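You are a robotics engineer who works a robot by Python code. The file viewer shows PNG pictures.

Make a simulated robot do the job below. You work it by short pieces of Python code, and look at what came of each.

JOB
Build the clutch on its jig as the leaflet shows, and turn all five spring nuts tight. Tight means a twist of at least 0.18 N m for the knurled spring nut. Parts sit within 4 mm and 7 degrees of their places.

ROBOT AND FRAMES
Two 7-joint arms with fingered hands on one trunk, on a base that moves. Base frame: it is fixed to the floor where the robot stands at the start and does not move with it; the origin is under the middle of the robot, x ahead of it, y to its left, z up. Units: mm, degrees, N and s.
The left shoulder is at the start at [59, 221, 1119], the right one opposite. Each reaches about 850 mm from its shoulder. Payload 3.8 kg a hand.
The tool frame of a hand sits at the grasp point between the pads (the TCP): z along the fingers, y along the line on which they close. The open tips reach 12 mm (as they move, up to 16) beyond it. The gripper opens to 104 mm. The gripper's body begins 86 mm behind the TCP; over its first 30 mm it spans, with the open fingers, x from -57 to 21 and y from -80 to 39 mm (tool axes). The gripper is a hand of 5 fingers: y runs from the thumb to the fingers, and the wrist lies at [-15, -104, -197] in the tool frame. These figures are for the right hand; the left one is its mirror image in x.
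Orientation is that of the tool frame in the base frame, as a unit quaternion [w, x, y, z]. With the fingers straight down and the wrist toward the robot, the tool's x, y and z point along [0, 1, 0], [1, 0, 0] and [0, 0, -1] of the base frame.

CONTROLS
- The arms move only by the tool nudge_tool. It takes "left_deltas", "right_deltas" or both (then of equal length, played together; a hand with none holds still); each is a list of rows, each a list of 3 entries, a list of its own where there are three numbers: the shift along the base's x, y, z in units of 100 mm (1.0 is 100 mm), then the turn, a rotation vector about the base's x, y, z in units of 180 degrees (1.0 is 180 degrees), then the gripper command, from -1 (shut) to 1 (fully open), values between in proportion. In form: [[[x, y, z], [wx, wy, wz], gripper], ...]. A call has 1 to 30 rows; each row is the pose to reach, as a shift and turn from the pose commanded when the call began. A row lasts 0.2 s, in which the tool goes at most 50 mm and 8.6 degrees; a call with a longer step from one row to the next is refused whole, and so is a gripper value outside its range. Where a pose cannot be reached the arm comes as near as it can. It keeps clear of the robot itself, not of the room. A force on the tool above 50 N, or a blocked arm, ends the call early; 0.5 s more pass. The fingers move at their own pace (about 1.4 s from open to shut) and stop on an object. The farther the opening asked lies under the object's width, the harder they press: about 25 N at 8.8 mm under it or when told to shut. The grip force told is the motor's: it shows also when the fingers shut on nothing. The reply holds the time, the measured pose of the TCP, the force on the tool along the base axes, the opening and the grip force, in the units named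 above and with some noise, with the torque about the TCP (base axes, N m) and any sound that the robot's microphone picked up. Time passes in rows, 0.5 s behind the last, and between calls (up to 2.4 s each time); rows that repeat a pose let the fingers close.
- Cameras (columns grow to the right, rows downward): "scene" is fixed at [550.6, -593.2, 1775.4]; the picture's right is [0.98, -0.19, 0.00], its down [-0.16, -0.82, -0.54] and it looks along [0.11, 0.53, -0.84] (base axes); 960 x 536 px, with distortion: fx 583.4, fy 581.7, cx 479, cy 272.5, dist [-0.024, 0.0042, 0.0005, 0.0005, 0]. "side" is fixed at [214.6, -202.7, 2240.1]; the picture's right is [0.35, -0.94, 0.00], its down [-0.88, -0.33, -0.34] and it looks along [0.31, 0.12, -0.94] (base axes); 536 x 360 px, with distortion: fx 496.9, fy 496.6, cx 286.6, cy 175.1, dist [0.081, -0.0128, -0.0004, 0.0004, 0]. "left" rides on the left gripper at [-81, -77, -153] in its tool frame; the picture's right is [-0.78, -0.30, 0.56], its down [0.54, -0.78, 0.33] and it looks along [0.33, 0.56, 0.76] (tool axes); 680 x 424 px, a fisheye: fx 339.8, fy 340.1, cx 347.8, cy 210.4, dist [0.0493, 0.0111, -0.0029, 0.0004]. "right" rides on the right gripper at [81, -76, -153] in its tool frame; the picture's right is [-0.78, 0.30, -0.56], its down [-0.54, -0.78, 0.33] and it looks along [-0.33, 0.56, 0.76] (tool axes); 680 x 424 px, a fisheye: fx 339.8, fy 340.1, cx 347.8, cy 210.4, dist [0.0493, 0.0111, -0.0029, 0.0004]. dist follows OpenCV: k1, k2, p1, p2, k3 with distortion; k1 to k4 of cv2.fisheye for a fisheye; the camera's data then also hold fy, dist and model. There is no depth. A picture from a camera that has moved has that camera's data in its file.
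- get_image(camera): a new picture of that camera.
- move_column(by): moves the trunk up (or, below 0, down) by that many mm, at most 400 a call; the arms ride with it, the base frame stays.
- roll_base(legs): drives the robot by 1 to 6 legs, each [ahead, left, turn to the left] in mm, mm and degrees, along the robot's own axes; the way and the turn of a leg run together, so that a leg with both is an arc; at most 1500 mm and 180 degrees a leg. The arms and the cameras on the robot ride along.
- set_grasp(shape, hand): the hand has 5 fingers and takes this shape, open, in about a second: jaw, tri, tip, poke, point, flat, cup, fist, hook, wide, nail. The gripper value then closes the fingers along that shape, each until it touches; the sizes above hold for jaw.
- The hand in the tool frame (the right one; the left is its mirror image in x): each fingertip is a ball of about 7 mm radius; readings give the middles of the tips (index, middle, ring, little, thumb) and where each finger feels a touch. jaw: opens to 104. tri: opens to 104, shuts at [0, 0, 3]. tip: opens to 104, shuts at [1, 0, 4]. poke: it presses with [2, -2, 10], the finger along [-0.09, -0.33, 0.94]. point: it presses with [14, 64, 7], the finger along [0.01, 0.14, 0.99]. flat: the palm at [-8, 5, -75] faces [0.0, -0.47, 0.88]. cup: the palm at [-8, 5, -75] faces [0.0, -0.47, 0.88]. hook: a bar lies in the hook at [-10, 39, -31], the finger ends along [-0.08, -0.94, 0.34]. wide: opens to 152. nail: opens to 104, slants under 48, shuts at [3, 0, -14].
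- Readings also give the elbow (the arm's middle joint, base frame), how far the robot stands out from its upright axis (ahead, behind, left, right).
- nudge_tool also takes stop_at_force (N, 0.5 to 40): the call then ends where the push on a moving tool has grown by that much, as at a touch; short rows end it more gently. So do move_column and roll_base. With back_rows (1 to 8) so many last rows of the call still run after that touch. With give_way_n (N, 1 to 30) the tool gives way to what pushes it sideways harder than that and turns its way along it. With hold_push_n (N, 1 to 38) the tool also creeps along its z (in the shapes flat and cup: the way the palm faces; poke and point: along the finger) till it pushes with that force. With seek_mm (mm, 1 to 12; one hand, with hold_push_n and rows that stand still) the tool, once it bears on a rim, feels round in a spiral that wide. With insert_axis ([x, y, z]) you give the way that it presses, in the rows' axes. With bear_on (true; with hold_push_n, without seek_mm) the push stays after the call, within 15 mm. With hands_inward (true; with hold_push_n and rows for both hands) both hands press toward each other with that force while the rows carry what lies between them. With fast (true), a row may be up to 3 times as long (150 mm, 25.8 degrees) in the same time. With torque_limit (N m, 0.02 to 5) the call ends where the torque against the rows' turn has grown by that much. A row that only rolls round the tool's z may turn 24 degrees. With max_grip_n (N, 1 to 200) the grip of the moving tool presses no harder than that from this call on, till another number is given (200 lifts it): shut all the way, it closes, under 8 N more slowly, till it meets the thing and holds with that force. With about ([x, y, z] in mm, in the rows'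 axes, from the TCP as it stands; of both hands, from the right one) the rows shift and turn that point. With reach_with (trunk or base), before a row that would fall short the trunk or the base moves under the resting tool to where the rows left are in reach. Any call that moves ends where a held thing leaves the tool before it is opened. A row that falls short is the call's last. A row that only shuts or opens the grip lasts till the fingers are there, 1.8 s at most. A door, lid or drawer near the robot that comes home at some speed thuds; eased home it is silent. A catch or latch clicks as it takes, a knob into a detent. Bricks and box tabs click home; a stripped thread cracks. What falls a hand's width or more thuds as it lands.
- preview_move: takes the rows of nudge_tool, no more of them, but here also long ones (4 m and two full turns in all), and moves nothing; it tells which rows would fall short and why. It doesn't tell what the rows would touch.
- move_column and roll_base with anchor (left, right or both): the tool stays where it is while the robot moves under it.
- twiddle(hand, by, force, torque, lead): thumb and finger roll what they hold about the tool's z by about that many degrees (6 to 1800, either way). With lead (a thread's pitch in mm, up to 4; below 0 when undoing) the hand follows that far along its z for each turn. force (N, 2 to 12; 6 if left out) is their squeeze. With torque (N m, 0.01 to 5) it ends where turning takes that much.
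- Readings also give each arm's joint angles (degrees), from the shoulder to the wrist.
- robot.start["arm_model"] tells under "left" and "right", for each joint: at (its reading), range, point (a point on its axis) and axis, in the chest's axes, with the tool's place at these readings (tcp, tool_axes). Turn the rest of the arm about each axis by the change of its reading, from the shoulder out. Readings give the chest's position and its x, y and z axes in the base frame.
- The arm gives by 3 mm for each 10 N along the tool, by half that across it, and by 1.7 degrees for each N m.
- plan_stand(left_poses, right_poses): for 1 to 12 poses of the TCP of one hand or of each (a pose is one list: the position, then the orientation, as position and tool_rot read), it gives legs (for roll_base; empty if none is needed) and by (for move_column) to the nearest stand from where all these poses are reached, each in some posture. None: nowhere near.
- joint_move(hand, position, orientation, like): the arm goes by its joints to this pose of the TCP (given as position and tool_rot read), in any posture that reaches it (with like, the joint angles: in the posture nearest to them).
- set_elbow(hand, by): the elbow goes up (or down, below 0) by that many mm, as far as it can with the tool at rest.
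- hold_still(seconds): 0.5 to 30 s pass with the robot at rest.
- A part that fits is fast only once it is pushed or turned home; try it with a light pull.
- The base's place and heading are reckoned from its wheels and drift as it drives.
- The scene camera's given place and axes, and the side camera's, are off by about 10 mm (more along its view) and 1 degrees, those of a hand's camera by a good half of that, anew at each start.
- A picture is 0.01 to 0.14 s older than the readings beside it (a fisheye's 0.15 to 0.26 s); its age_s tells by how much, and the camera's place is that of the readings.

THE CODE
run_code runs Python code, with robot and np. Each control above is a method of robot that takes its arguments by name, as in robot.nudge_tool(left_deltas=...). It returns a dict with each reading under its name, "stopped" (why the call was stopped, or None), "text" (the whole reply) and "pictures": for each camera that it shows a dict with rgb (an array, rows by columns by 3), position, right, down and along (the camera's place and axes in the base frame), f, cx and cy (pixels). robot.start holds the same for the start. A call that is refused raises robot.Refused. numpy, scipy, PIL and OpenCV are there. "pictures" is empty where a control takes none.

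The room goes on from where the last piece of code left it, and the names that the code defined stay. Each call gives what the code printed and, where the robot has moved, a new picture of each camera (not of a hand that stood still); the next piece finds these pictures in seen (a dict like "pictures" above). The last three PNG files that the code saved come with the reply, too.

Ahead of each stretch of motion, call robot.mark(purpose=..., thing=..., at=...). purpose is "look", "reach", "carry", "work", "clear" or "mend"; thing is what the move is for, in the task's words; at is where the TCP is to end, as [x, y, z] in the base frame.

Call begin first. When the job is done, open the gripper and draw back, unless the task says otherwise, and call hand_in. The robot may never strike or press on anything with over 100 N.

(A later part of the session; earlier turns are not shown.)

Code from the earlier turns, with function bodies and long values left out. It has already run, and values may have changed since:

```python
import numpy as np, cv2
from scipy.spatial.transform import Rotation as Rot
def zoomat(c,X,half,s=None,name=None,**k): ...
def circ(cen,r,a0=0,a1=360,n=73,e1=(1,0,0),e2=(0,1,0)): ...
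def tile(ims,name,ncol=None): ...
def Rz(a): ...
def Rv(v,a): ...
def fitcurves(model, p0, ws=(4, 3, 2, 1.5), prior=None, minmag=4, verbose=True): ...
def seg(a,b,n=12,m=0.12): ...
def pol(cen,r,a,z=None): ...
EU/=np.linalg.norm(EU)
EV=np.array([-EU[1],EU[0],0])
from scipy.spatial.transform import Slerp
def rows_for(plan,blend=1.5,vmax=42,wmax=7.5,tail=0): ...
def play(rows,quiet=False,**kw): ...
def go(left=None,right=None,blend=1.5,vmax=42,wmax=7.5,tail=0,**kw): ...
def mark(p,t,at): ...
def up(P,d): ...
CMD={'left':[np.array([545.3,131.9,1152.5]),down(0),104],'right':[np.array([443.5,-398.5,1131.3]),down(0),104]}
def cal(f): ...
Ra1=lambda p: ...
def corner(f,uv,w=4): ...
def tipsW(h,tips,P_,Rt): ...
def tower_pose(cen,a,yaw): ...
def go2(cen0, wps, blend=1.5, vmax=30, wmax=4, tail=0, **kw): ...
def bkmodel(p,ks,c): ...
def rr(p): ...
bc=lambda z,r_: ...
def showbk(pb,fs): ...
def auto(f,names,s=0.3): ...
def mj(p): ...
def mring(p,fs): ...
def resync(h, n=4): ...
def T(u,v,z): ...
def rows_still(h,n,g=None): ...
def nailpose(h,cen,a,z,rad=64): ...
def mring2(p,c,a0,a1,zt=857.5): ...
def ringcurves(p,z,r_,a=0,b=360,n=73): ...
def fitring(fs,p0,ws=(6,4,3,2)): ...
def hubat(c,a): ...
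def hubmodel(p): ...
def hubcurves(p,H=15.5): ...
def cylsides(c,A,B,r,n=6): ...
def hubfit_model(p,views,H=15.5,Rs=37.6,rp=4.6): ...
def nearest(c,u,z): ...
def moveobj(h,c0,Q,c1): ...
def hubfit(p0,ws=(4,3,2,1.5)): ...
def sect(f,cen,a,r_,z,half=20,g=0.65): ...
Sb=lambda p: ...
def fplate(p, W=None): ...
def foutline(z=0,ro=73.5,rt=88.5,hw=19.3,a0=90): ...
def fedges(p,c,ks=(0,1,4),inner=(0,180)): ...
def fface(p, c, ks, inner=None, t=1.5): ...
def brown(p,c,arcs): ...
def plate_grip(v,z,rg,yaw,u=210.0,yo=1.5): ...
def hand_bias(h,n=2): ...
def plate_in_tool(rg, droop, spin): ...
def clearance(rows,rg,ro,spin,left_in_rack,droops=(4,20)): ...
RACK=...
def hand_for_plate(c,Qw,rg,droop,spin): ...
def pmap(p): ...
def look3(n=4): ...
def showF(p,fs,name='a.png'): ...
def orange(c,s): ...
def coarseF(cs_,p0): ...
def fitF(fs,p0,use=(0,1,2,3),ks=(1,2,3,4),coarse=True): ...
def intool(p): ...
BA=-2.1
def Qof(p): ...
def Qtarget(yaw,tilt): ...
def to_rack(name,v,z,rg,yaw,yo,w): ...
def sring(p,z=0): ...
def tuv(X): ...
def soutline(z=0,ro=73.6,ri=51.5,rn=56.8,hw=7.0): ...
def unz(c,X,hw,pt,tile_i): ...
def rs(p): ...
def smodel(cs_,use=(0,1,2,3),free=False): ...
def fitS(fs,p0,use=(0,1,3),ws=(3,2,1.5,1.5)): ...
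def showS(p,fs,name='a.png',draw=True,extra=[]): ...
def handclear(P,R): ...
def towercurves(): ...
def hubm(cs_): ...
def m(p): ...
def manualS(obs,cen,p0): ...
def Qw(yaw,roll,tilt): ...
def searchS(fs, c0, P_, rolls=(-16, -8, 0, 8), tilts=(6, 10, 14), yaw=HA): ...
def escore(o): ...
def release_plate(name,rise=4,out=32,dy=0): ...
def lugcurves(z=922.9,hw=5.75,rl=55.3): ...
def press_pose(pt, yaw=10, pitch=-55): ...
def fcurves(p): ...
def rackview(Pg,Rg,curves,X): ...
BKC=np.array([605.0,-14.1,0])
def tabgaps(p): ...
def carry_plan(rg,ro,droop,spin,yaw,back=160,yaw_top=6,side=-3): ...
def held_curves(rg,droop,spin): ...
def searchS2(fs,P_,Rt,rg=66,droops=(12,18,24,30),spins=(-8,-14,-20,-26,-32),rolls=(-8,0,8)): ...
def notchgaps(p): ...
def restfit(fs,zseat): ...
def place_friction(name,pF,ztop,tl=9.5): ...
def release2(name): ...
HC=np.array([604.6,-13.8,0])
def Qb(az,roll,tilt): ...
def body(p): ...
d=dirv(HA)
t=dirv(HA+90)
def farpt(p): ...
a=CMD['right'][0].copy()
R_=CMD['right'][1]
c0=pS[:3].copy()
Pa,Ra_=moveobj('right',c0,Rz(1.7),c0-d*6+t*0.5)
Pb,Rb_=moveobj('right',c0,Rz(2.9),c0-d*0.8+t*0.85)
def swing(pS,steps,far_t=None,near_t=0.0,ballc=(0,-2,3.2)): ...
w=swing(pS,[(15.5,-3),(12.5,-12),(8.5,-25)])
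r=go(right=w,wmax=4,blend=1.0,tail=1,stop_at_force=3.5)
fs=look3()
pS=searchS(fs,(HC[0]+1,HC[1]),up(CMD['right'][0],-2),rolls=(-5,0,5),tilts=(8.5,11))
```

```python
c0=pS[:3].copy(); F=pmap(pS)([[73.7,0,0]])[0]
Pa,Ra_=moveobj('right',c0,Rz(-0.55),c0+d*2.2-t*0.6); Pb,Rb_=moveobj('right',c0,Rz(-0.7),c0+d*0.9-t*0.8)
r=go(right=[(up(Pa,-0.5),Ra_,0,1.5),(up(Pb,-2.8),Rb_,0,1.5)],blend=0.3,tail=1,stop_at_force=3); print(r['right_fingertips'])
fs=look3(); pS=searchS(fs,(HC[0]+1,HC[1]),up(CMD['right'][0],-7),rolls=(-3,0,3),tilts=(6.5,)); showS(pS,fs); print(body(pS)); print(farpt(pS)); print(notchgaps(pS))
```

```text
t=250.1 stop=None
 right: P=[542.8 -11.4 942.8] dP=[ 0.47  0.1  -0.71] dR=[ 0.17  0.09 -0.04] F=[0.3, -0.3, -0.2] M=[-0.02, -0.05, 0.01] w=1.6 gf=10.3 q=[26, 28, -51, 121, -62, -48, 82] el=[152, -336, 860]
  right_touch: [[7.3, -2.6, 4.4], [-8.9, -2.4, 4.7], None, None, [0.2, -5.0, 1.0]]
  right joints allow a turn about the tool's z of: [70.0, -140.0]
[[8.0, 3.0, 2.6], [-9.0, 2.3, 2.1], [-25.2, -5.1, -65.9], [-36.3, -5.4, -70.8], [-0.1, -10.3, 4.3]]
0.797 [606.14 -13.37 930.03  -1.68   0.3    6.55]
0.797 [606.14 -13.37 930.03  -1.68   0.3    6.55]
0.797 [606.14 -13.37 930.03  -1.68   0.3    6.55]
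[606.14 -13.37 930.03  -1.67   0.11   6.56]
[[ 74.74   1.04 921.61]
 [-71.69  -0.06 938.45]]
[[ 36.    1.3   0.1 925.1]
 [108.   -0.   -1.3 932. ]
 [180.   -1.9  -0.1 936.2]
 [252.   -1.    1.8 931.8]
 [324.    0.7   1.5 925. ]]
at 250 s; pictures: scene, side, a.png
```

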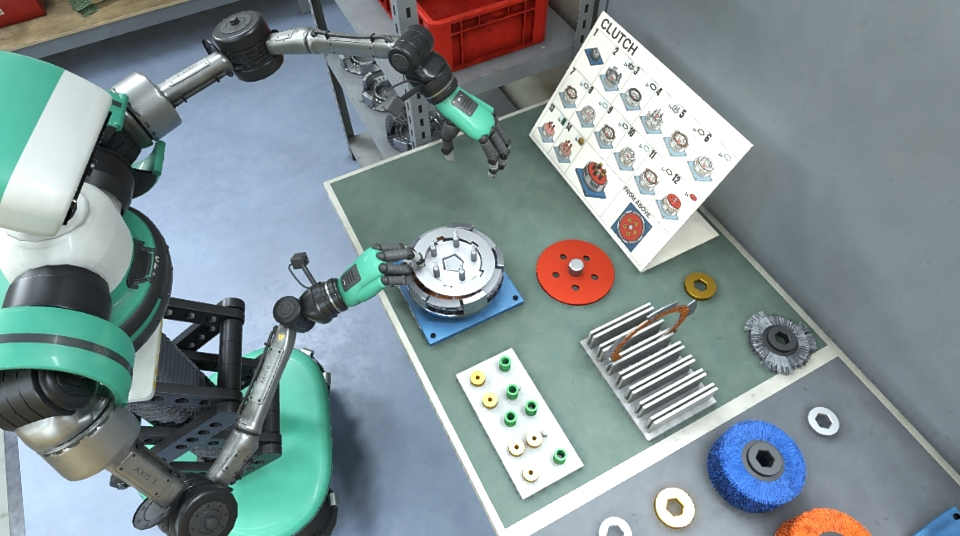

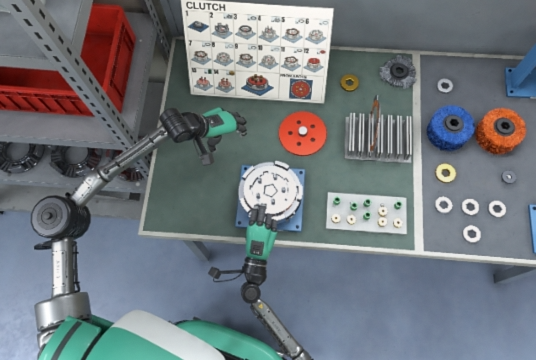

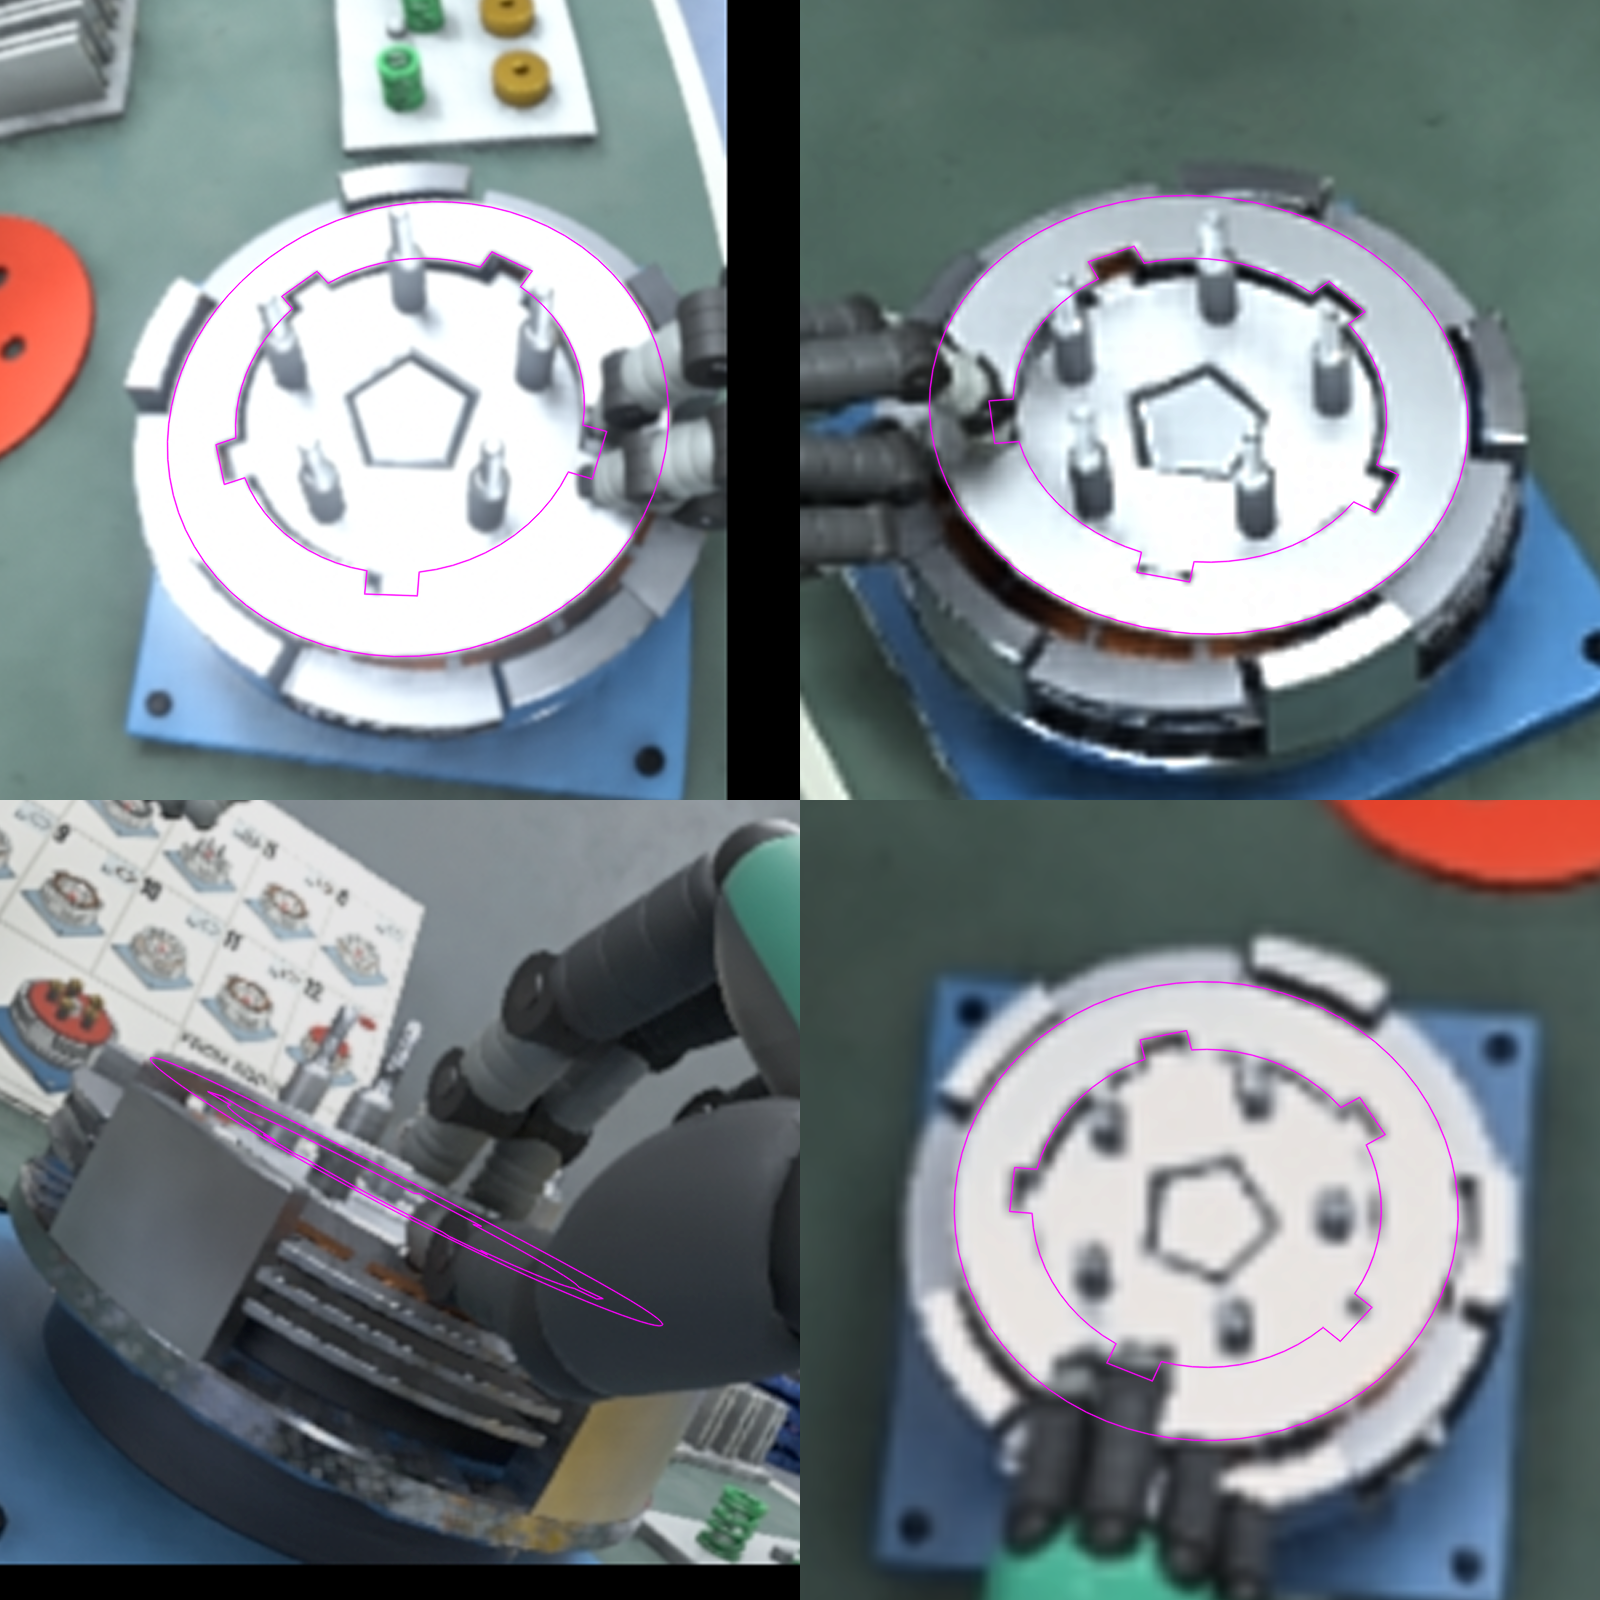

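```python
a=CMD['right'][0].copy(); R_=CMD['right'][1]
mark('clear','third steel plate',a-d*30)
go(right=[(a+d*0.5,None,9)],blend=0.1,tail=1,quiet=True)
r=go(right=[(up(a,-1.5)+d*0.3,None,9,1.5),(up(a,-1.7)-d*3.2,None,9,1.5)],blend=0.3,stop_at_force=3); print(r['right_fingertips'])
fs=look3(); pS=searchS(fs,(HC[0],HC[1]),up(CMD['right'][0],-9),rolls=(-3,0,3),tilts=(5,)); showS(pS,fs); print(body(pS)); print(farpt(pS)); print(notchgaps(pS))
```

```text
t=252.8 stop=None
 right: P=[538.6 -10.9 943.1] dP=[-0.54  0.49  1.29] dR=[ 0.2  -0.02  0.07] F=[0.8, 0.3, 4.7] M=[0.01, 0.11, -0.02] w=7.7 gf=0.1 q=[26, 28, -51, 121, -62, -48, 81] el=[150, -336, 861]
  right_touch: [None, None, None, None, [-0.2, -29.8, -14.1]]
  right joints allow a turn about the tool's z of: [80.0, -140.0]
[[8.8, 7.1, 3.2], [-9.4, 6.7, 2.4], [-25.2, -5.1, -65.9], [-36.3, -5.4, -70.8], [0.6, -13.1, 2.0]]
0.791 [605.54 -13.97 929.44  -1.47  -0.07   6.03]
0.791 [605.54 -13.97 929.44  -1.47  -0.07   6.03]
0.791 [605.54 -13.97 929.44  -1.47  -0.07   6.03]
[605.54 -13.97 929.44  -1.48  -0.22   6.02]
[[ 74.24   0.66 921.71]
 [-72.34  -0.93 937.17]]
[[ 36.    0.5   0.1 924.7]
 [108.   -0.4  -0.3 931. ]
 [180.   -1.3   0.7 935.1]
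 [252.   -0.2   1.6 931.4]
 [324.    0.7   0.9 925. ]]
at 253 s; pictures: scene, right, side, a.png
```

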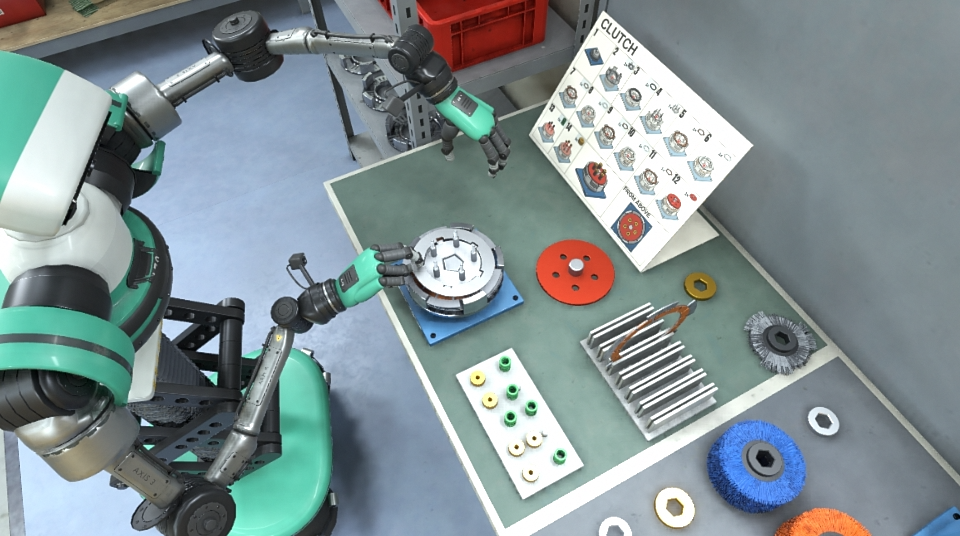

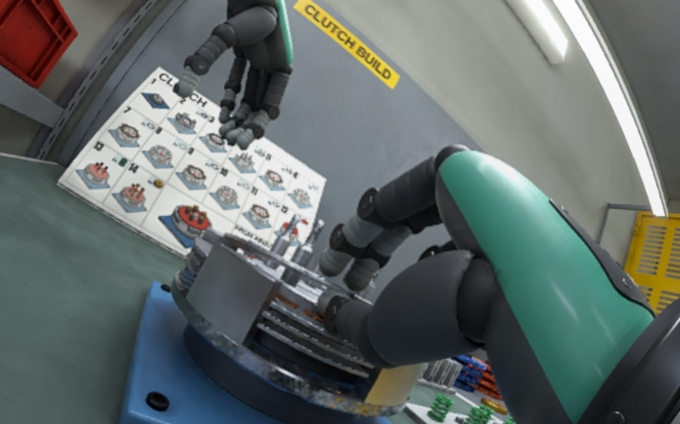

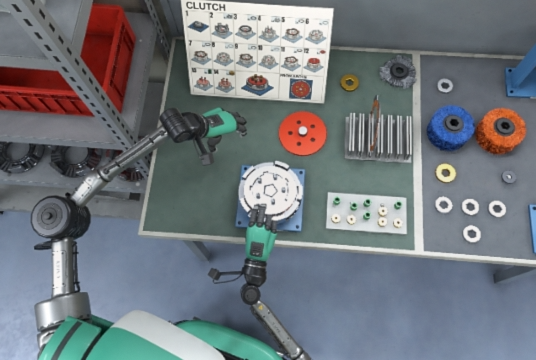

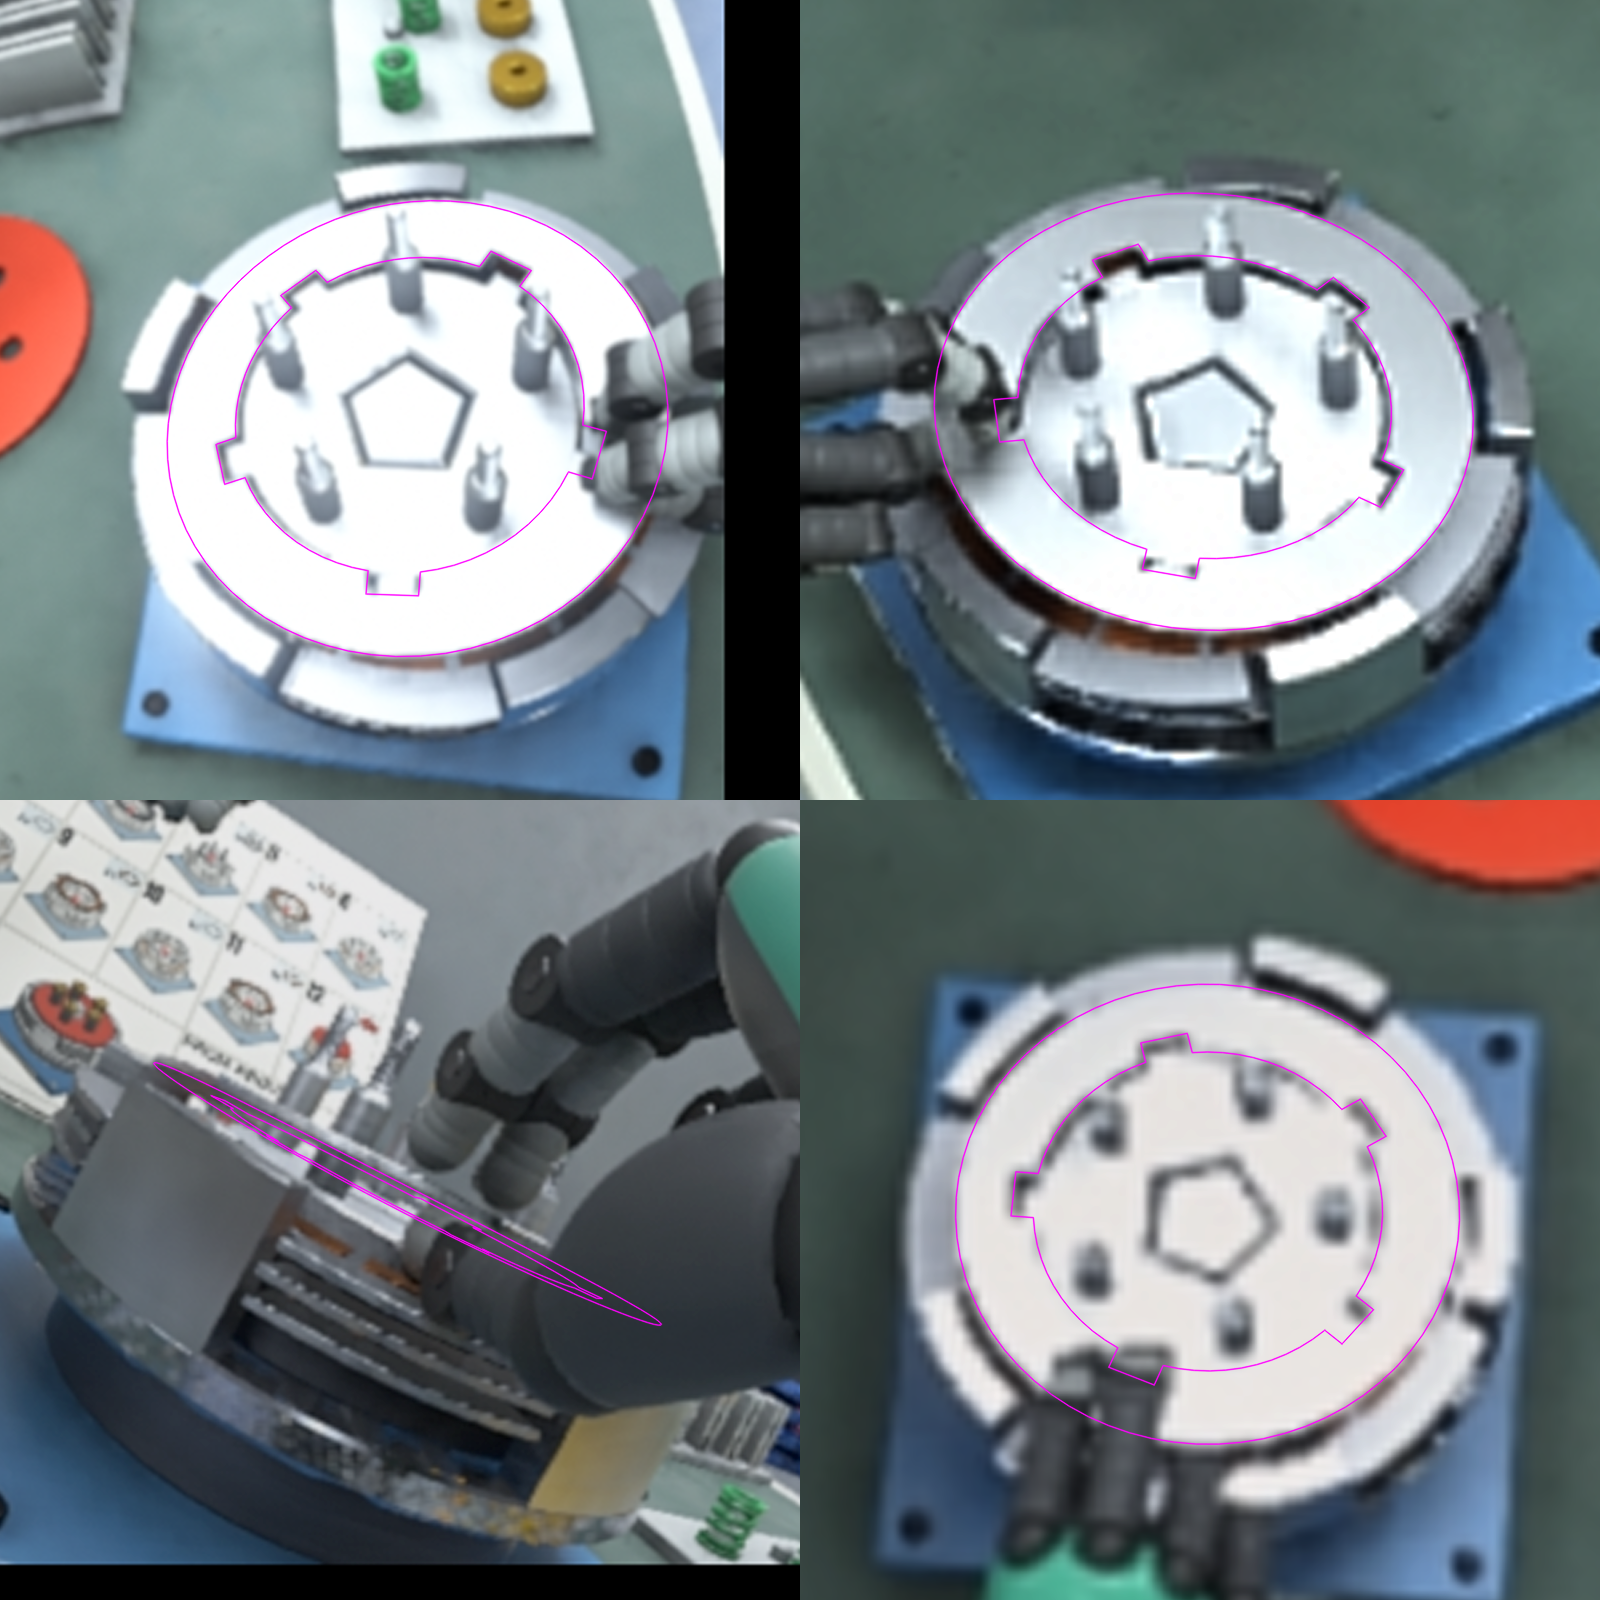

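```python
a=CMD['right'][0].copy(); R_=CMD['right'][1]
r=play({'right':[(up(a,1.5)+t*0.5,R_,9),(up(a,2.0)+t*0.9-d*0.3,R_,9),(up(a,2.5)-d*26+t*0.9,R_,9)]},max_grip_n=200)
fs=look3(); pS=restfit(fs,921.3); print(notchgaps(pS)); showS(pS,fs)
```

```text
t=254.0 stop=None
 right: P=[511.7  -9.2 944.2] dP=[-1.49  0.33 -0.11] dR=[0.13 0.05 0.03] F=[-1.4, 0.8, 0.0] M=[-0.02, 0.05, 0.0] w=10.6 gf=0.1 q=[22, 29, -52, 126, -64, -50, 80] el=[135, -342, 859]
  right_touch: [None, None, None, None, [-5.9, -19.7, 11.9]]
  right joints allow a turn about the tool's z of: [70.0, -250.0]
[(0.732, array([605.66, -13.99, 921.48,  -1.27,  -0.42,  -0.48])), (0.732, array([605.69, -13.97, 921.24,  -1.34,  -0.16,  -0.6 ])), (0.731, array([605.67, -13.99, 921.56,  -1.25,  -0.51,  -0.46])), (0.731, array([605.68, -13.99, 921.6 ,  -1.25,  -0.52,  -0.41]))]
[[ 36.    0.8   0.  921.6]
 [108.   -0.5  -0.2 921. ]
 [180.   -1.1   0.9 921. ]
 [252.   -0.2   1.8 921.7]
 [324.    0.9   1.3 922.1]]
at 254 s; pictures: scene, right, side, a.png
```

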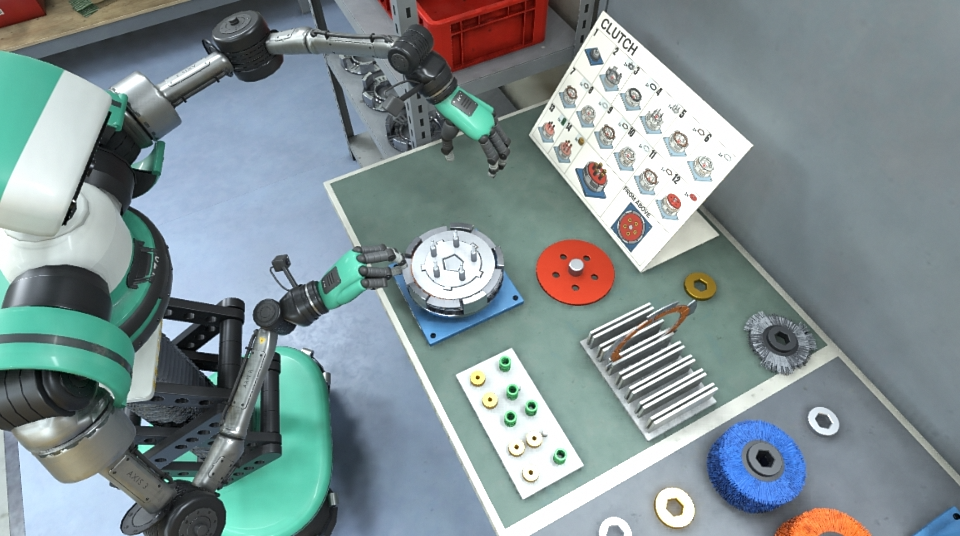

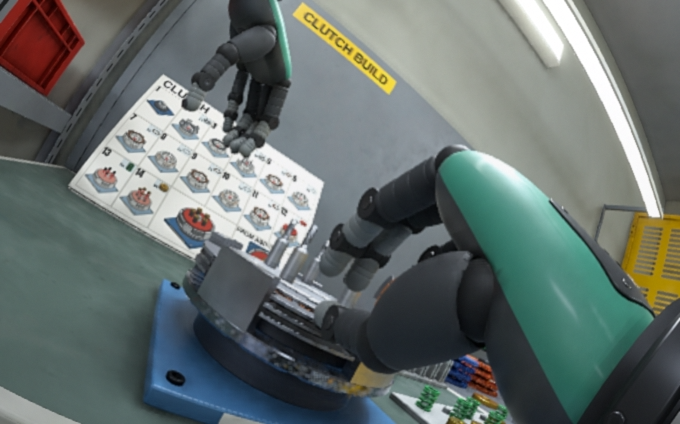

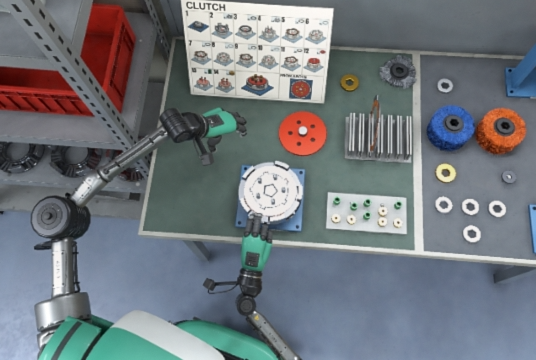

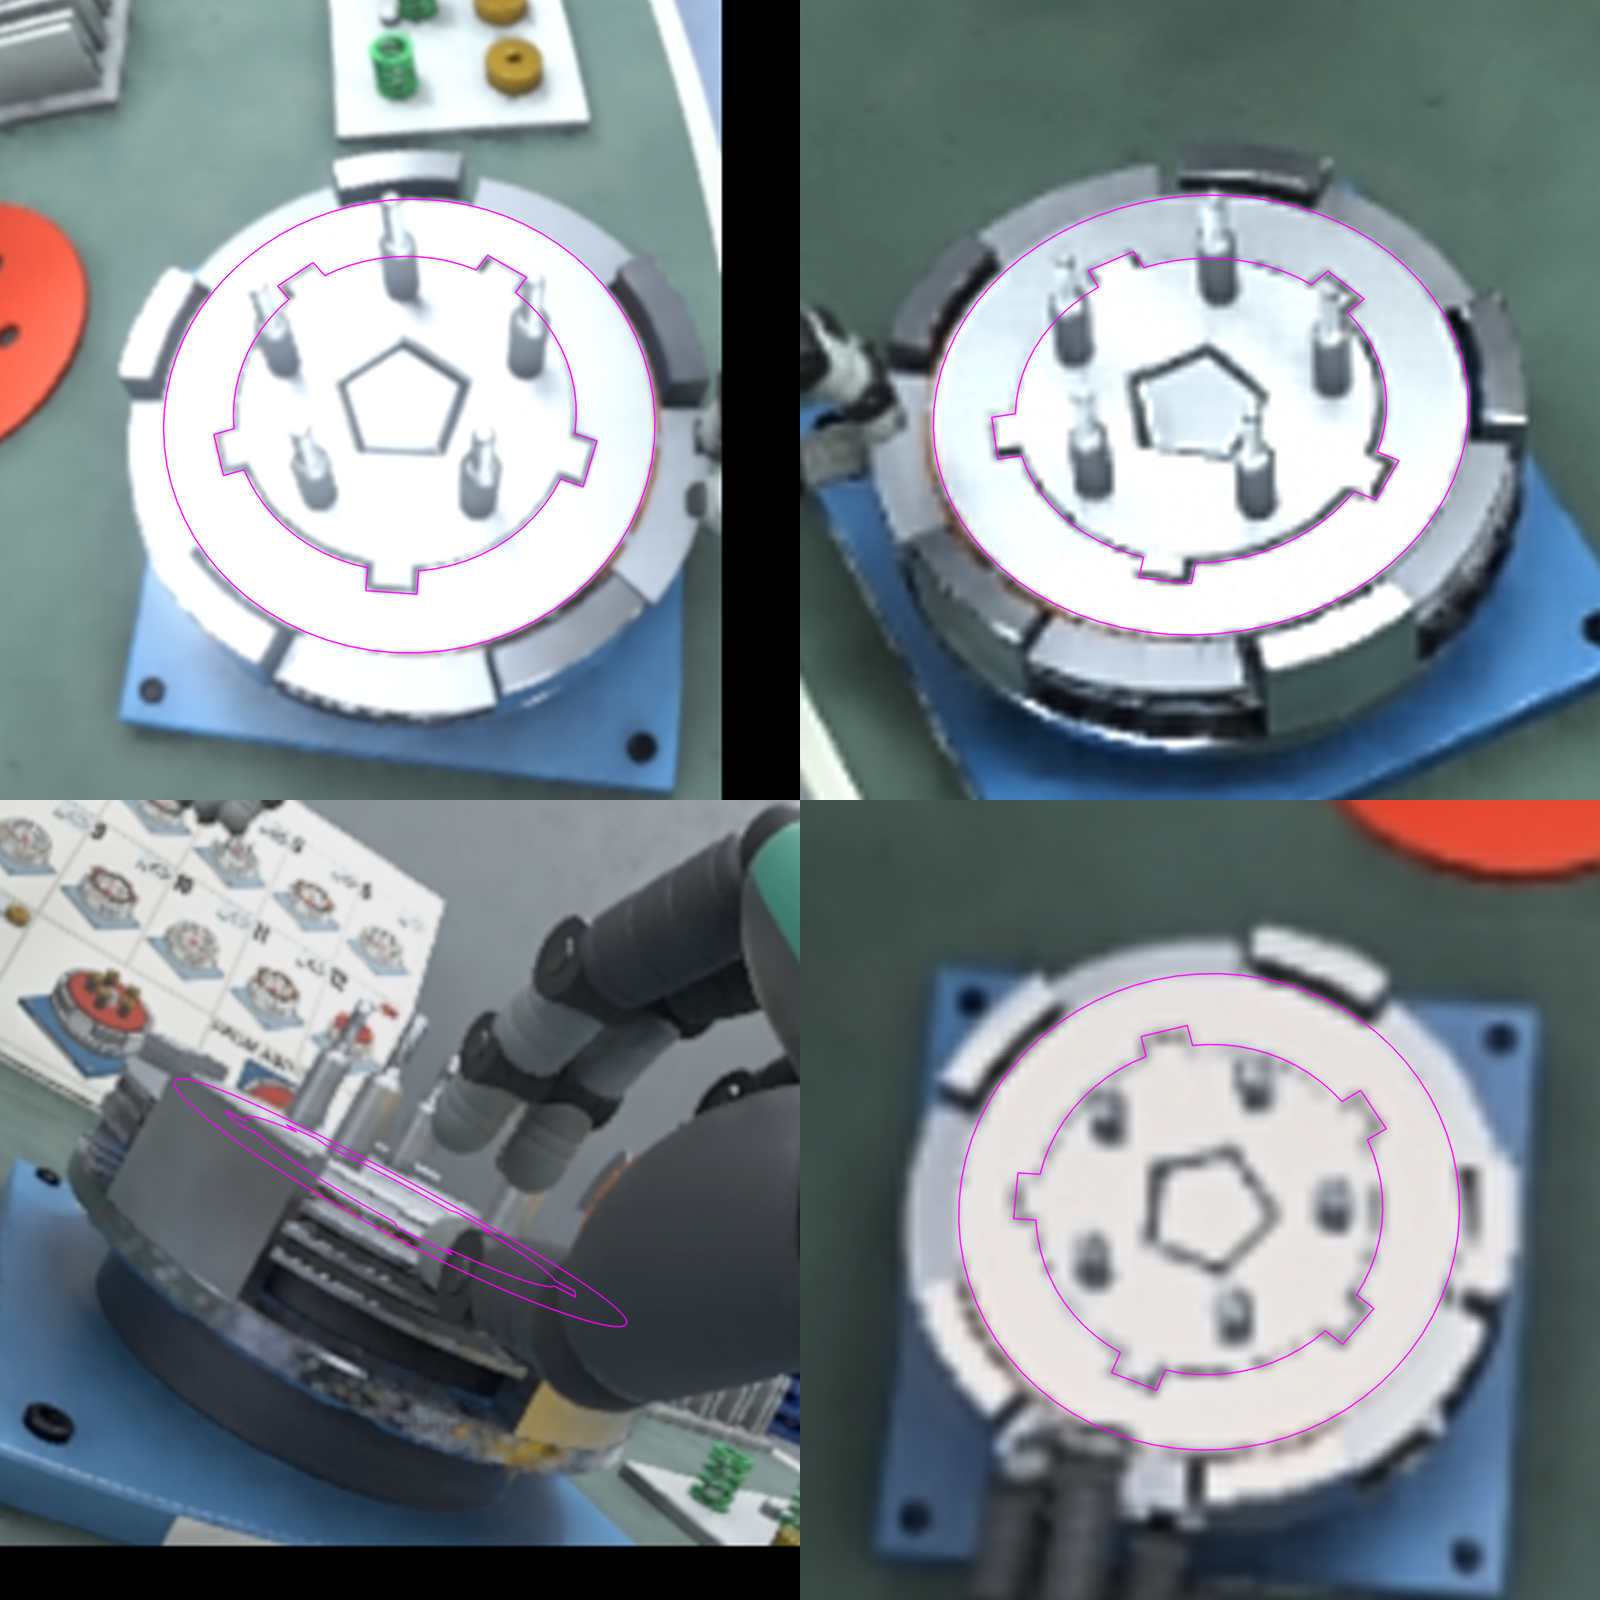

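```python
cs_=[cal(f) for f in fs]
def tabmodel(z):
    def m(p):
        W=pmap([p[0],p[1],z,p[2],0,0]); o=[]
        for c in (cs_[0],cs_[1],cs_[3]):
            for k in range(5):
                a=36+72*k; o.append((c,W(circ([0,0,1.7],88.7,a-17,a+17,10))))
                for s in (-1,1): o.append((c,W(seg(pol([0,0,1.7],78,a+s*19.45),pol([0,0,1.7],87.5,a+s*19.45),6,0.1))))
        return o
    return m
p3=fitcurves(tabmodel(917.9),np.array([602.5,-13.9,-2.0]),(2,1.5,1.2))
def mr(p):
    W=fplate(p); c=cs_[1]; return [(c,W(circ([0,0,0],88.7,a-17,a+17,10))) for a in (18,90,162)]+[(c,W(seg(pol([0,0,0],75,a+s*19.45),pol([0,0,0],88,a+s*19.45),6,0.1))) for a in (18,90,162) for s in (-1,1)]+[(cs_[3],W(circ([0,0,0],88.7,a-17,a+17,10))) for a in (18,90,162)]
best=[]
for sp in (-6,-3,0,3,6):
    for du in (-3,0,3):
        try:
            q=fitcurves(lambda x:mr([x[0],x[1],939.5,x[2],-1]),np.array([210+du,-283.5,sp]),(3,2),verbose=False); best.append((escore(mr([q[0],q[1],939.5,q[2],-1])),q))
        except Exception as e: pass
best.sort(key=lambda x:-x[0]); print(best[:4]); q=best[0][1]; F3p=[q[0],q[1],939.5,q[2],-1]
tile([zoomat(cs_[1],T(200,-284,950),60,400/60,curves=fcurves(F3p)),zoomat(cs_[1],up(BKC,920),60,400/60,curves=[(pmap([p3[0],p3[1],917.9,p3[2],0,0])(foutline(1.7,73.5,88.7,19.45,180)),0)],gamma=1.5)],'a.png',2)
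```

```text
fit [603.04 -13.84  -1.89] n 306 med 0.26 inl 0.84
[(0.7427549958229065, array([ 196.92, -285.3 ,  -10.73])), (0.7402214407920837, array([ 196.95, -285.28,  -10.51])), (0.7387461066246033, array([ 198.64, -284.66,  -11.86])), (0.7266790270805359, array([ 212.46, -284.7 ,   -0.61]))]
at 254 s; pictures: a.png
```

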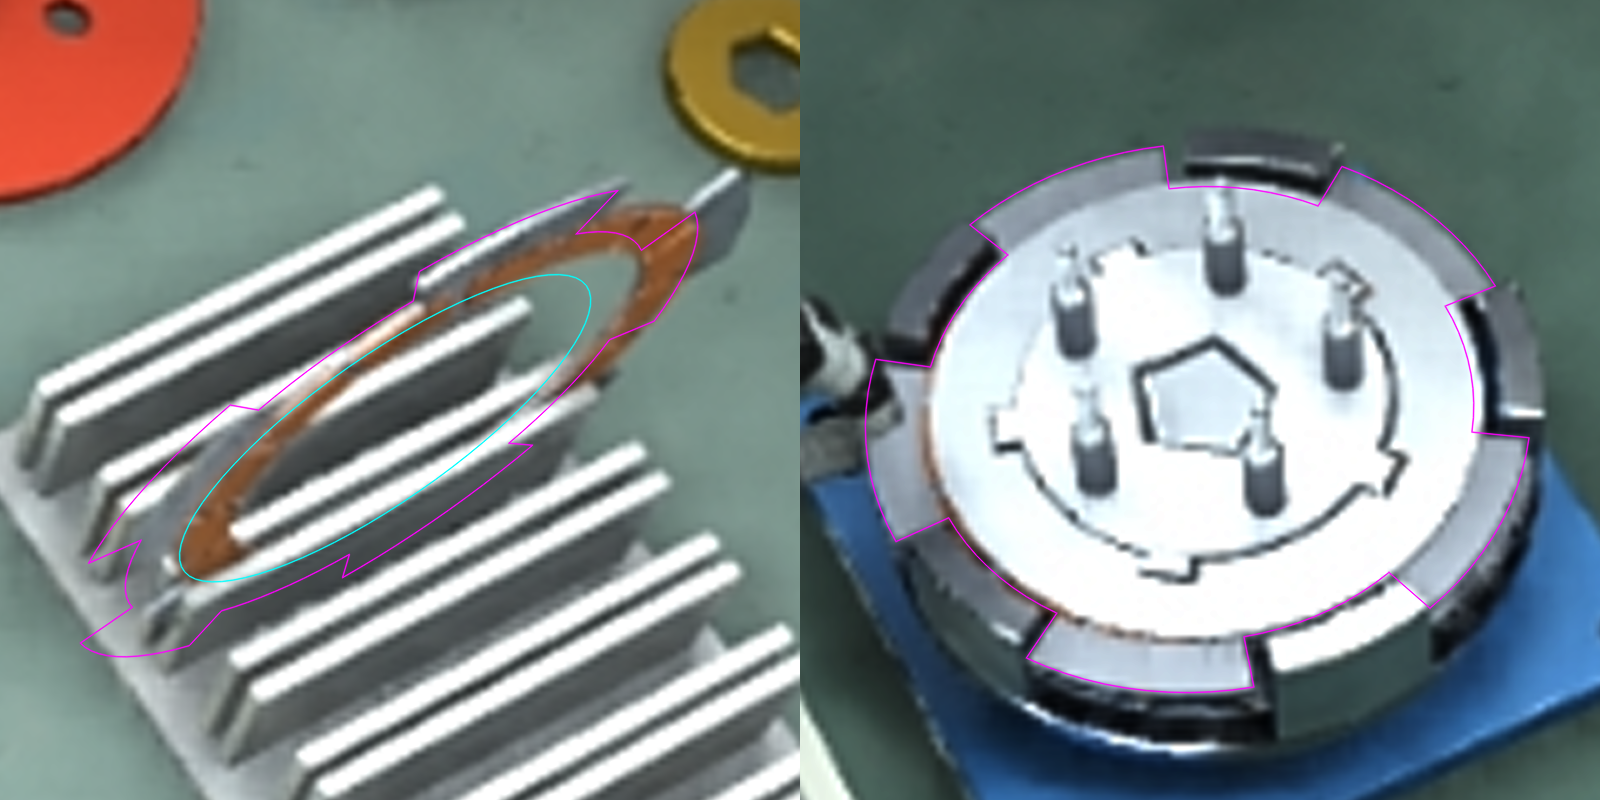

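```python
F3p=[212.4,-284.7,939.5,-0.6,-1]
CMD['right'][0]=CMD['right'][0]+np.array([-0.9,0.3,0])
wps=to_rack('fourth friction plate',-284.5,939.5,80,6,0,11)
Pg,Rg,dg=plate_grip(-284.5,939.5,80,6,yo=0)
r=go(right=wps,tail=1); print(r['right_fingertips'])
fr,fsn=rackview(Pg,Rg,fcurves(F3p),T(160,-284,960));
```

```text
19 {'studs': 44.9, 'towers': 23.6, 'low': 949.6, 'cam': 152.9, 'wrist': 123.9, 'flange': 149.9, 'thumb': 77.7, 'hand': 105.5}
t=258.2 stop=None
 right: P=[ 790.  -256.3  971.9] dP=[ 0.9  -0.43 -0.66] dR=[0.18 0.11 0.11] F=[0.2, 0.1, 0.8] M=[-0.01, 0.02, -0.01] w=10.0 gf=0.2 q=[53, 12, -21, 74, -32, -56, 130] el=[272, -270, 923]
  right joints allow a turn about the tool's z of: [190.0, -110.0]
[[8.8, 11.5, 3.9], [-8.4, 12.3, 4.6], [-24.5, -7.3, -55.1], [-36.7, -7.5, -61.8], [-0.3, -13.4, 3.1]]
[[ 114.29 -296.71  979.4 ]
 [ 109.54 -297.53  962.85]
 [ 113.14 -271.84  970.27]] [[ 136.34 -296.03  972.69]
 [ 131.61 -296.9   956.14]
 [ 135.25 -271.18  963.47]]
at 258 s; pictures: scene, right, side, a.png
```

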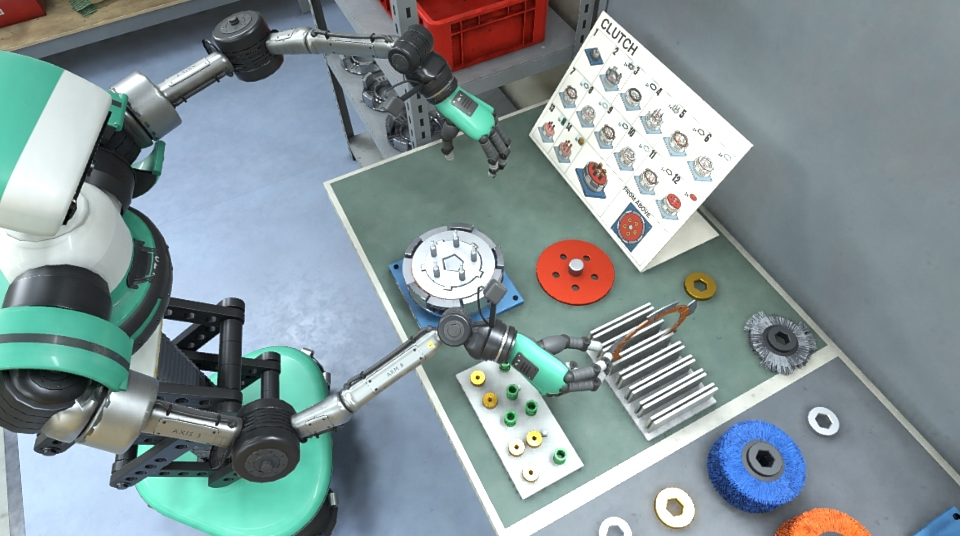

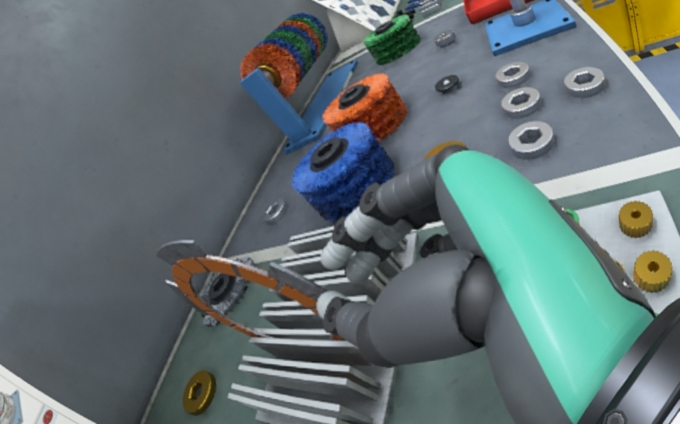

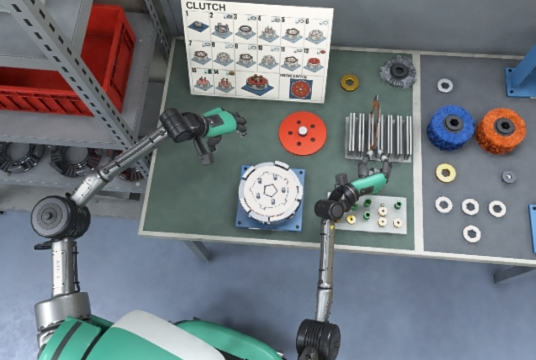

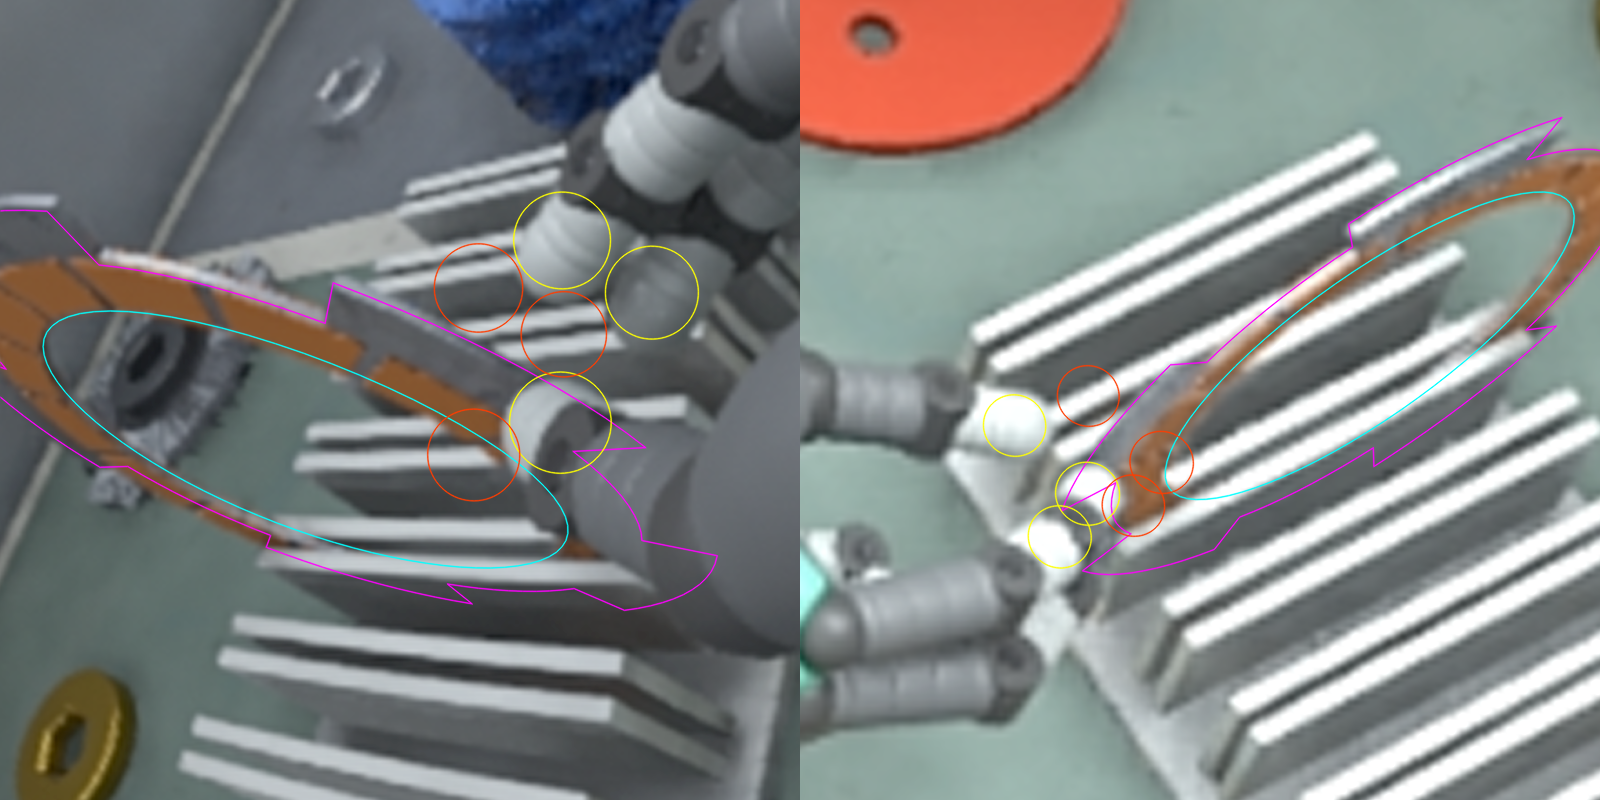

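```python
CMD['right'][0]=CMD['right'][0]+np.array([0.5,-0.2,-0.4])
Pg,Rg,dg=plate_grip(-285.0,939.5,80.5,6,u=212.2,yo=0)
r=go(right=[(Pg,Rg,11,6)],blend=0.5,stop_at_force=3.5)
if not r['stopped']:
    r=play(rows_still('right',2,0)); print(r['right_fingertips'])
    RACK.clear()
    a=CMD['right'][0].copy(); R0_=CMD['right'][1]
    Pp,Rp=hand_for_plate(up(BKC,992),Rz(BA),80.5,21,-4); S_=Slerp([0,1],Rot.from_matrix([R0_,Rp]))
    wps=[(up(a,12),None,0,9),(up(a,62),None,0,18),(up(a,72)-EU*70+EV*25,S_(0.15).as_matrix(),0,28),(up(Pp,14),Rp,0,30),(Pp,None,0,10)]
    rows=rows_for({'right':wps},wmax=6.5)['right']
    cl=clearance(rows[5:],80.5,89,-6,[],(4,24)); print(len(rows),cl)
    if all(r['right_touch'][i] is not None for i in (0,1,4)) and min(cl['studs'],cl['thumb'])>15 and cl['low']>905:
        mark('carry','fourth friction plate',hand_for_plate(up(BKC,936),Qtarget(BA,9),80,20,-4)[0])
        r=go(right=wps,wmax=6.5,tail=1); print(r['right_fingertips'])
        fs=look3(); pF=fitF(fs,np.r_[BKC[0],BKC[1],990,BA,0,2]); showF(pF,fs); print(intool(pF))
```

```text
t=259.6 stop=None
 right: P=[ 813.7 -248.7  965.3] dP=[0.91 0.69 0.  ] dR=[0.18 0.11 0.11] F=[0.1, -0.1, 1.1] M=[0.01, 0.0, 0.01] w=10.0 gf=0.0 q=[58, 11, -25, 65, -33, -54, 135] el=[293, -268, 942]
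  right joints allow a turn about the tool's z of: [140.0, -100.0]
t=260.9 stop=None
 right: P=[ 813.3 -248.5  965.5] dP=[0.51 0.89 0.2 ] dR=[0.01 0.16 0.12] F=[-0.3, -0.5, 0.9] M=[-0.01, -0.04, 0.0] w=0.9 gf=24.9 q=[58, 11, -25, 65, -33, -54, 135] el=[293, -268, 942]
  left_mean force: [0.22, 0.16, 0.21]
  right_mean force: [0.16, 0.32, 0.22]
  right_touch: [[10.5, 1.8, 2.5], [-14.5, 1.0, 1.9], None, None, [-1.0, -2.1, 3.1]]
  right joints allow a turn about the tool's z of: [140.0, -100.0]
[[9.1, 5.9, 4.3], [-13.7, 4.8, 3.1], [-24.8, -6.4, -60.7], [-36.1, -7.4, -66.4], [-1.2, -7.4, 2.3]]
23 {'studs': 46.3, 'towers': 57.2, 'low': 908.5, 'cam': 41.0, 'wrist': 68.0, 'flange': 66.1, 'thumb': 20.1, 'hand': 95.8}
t=266.0 stop=None
 right: P=[521.8 -11.5 992.1] dP=[-0.38 -0.27  2.3 ] dR=[0.1  0.02 0.1 ] F=[-0.3, -0.4, -0.8] M=[0.01, 0.07, -0.01] w=0.1 gf=25.1 q=[41, 23, -70, 93, -116, -80, 118] el=[211, -310, 883]
  right_touch: [[8.2, 3.1, 2.3], [-6.1, 2.5, 1.9], None, None, [-0.6, -1.9, 4.2]]
  right joints allow a turn about the tool's z of: [80.0, -80.0]
[[8.8, 5.7, 4.1], [-5.7, 6.7, 3.2], [-26.2, -4.4, -66.1], [-37.0, -5.3, -71.4], [1.8, -6.1, 2.4]]
fit [601.79 -36.25 991.03 -18.23   2.35  -1.79] n 490 med 0.27 inl 0.79
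(array([-27.65, -27.07,  73.95]), array([  2.42,  19.12, -20.96]))
at 266 s; pictures: scene, right, side, a.png
```

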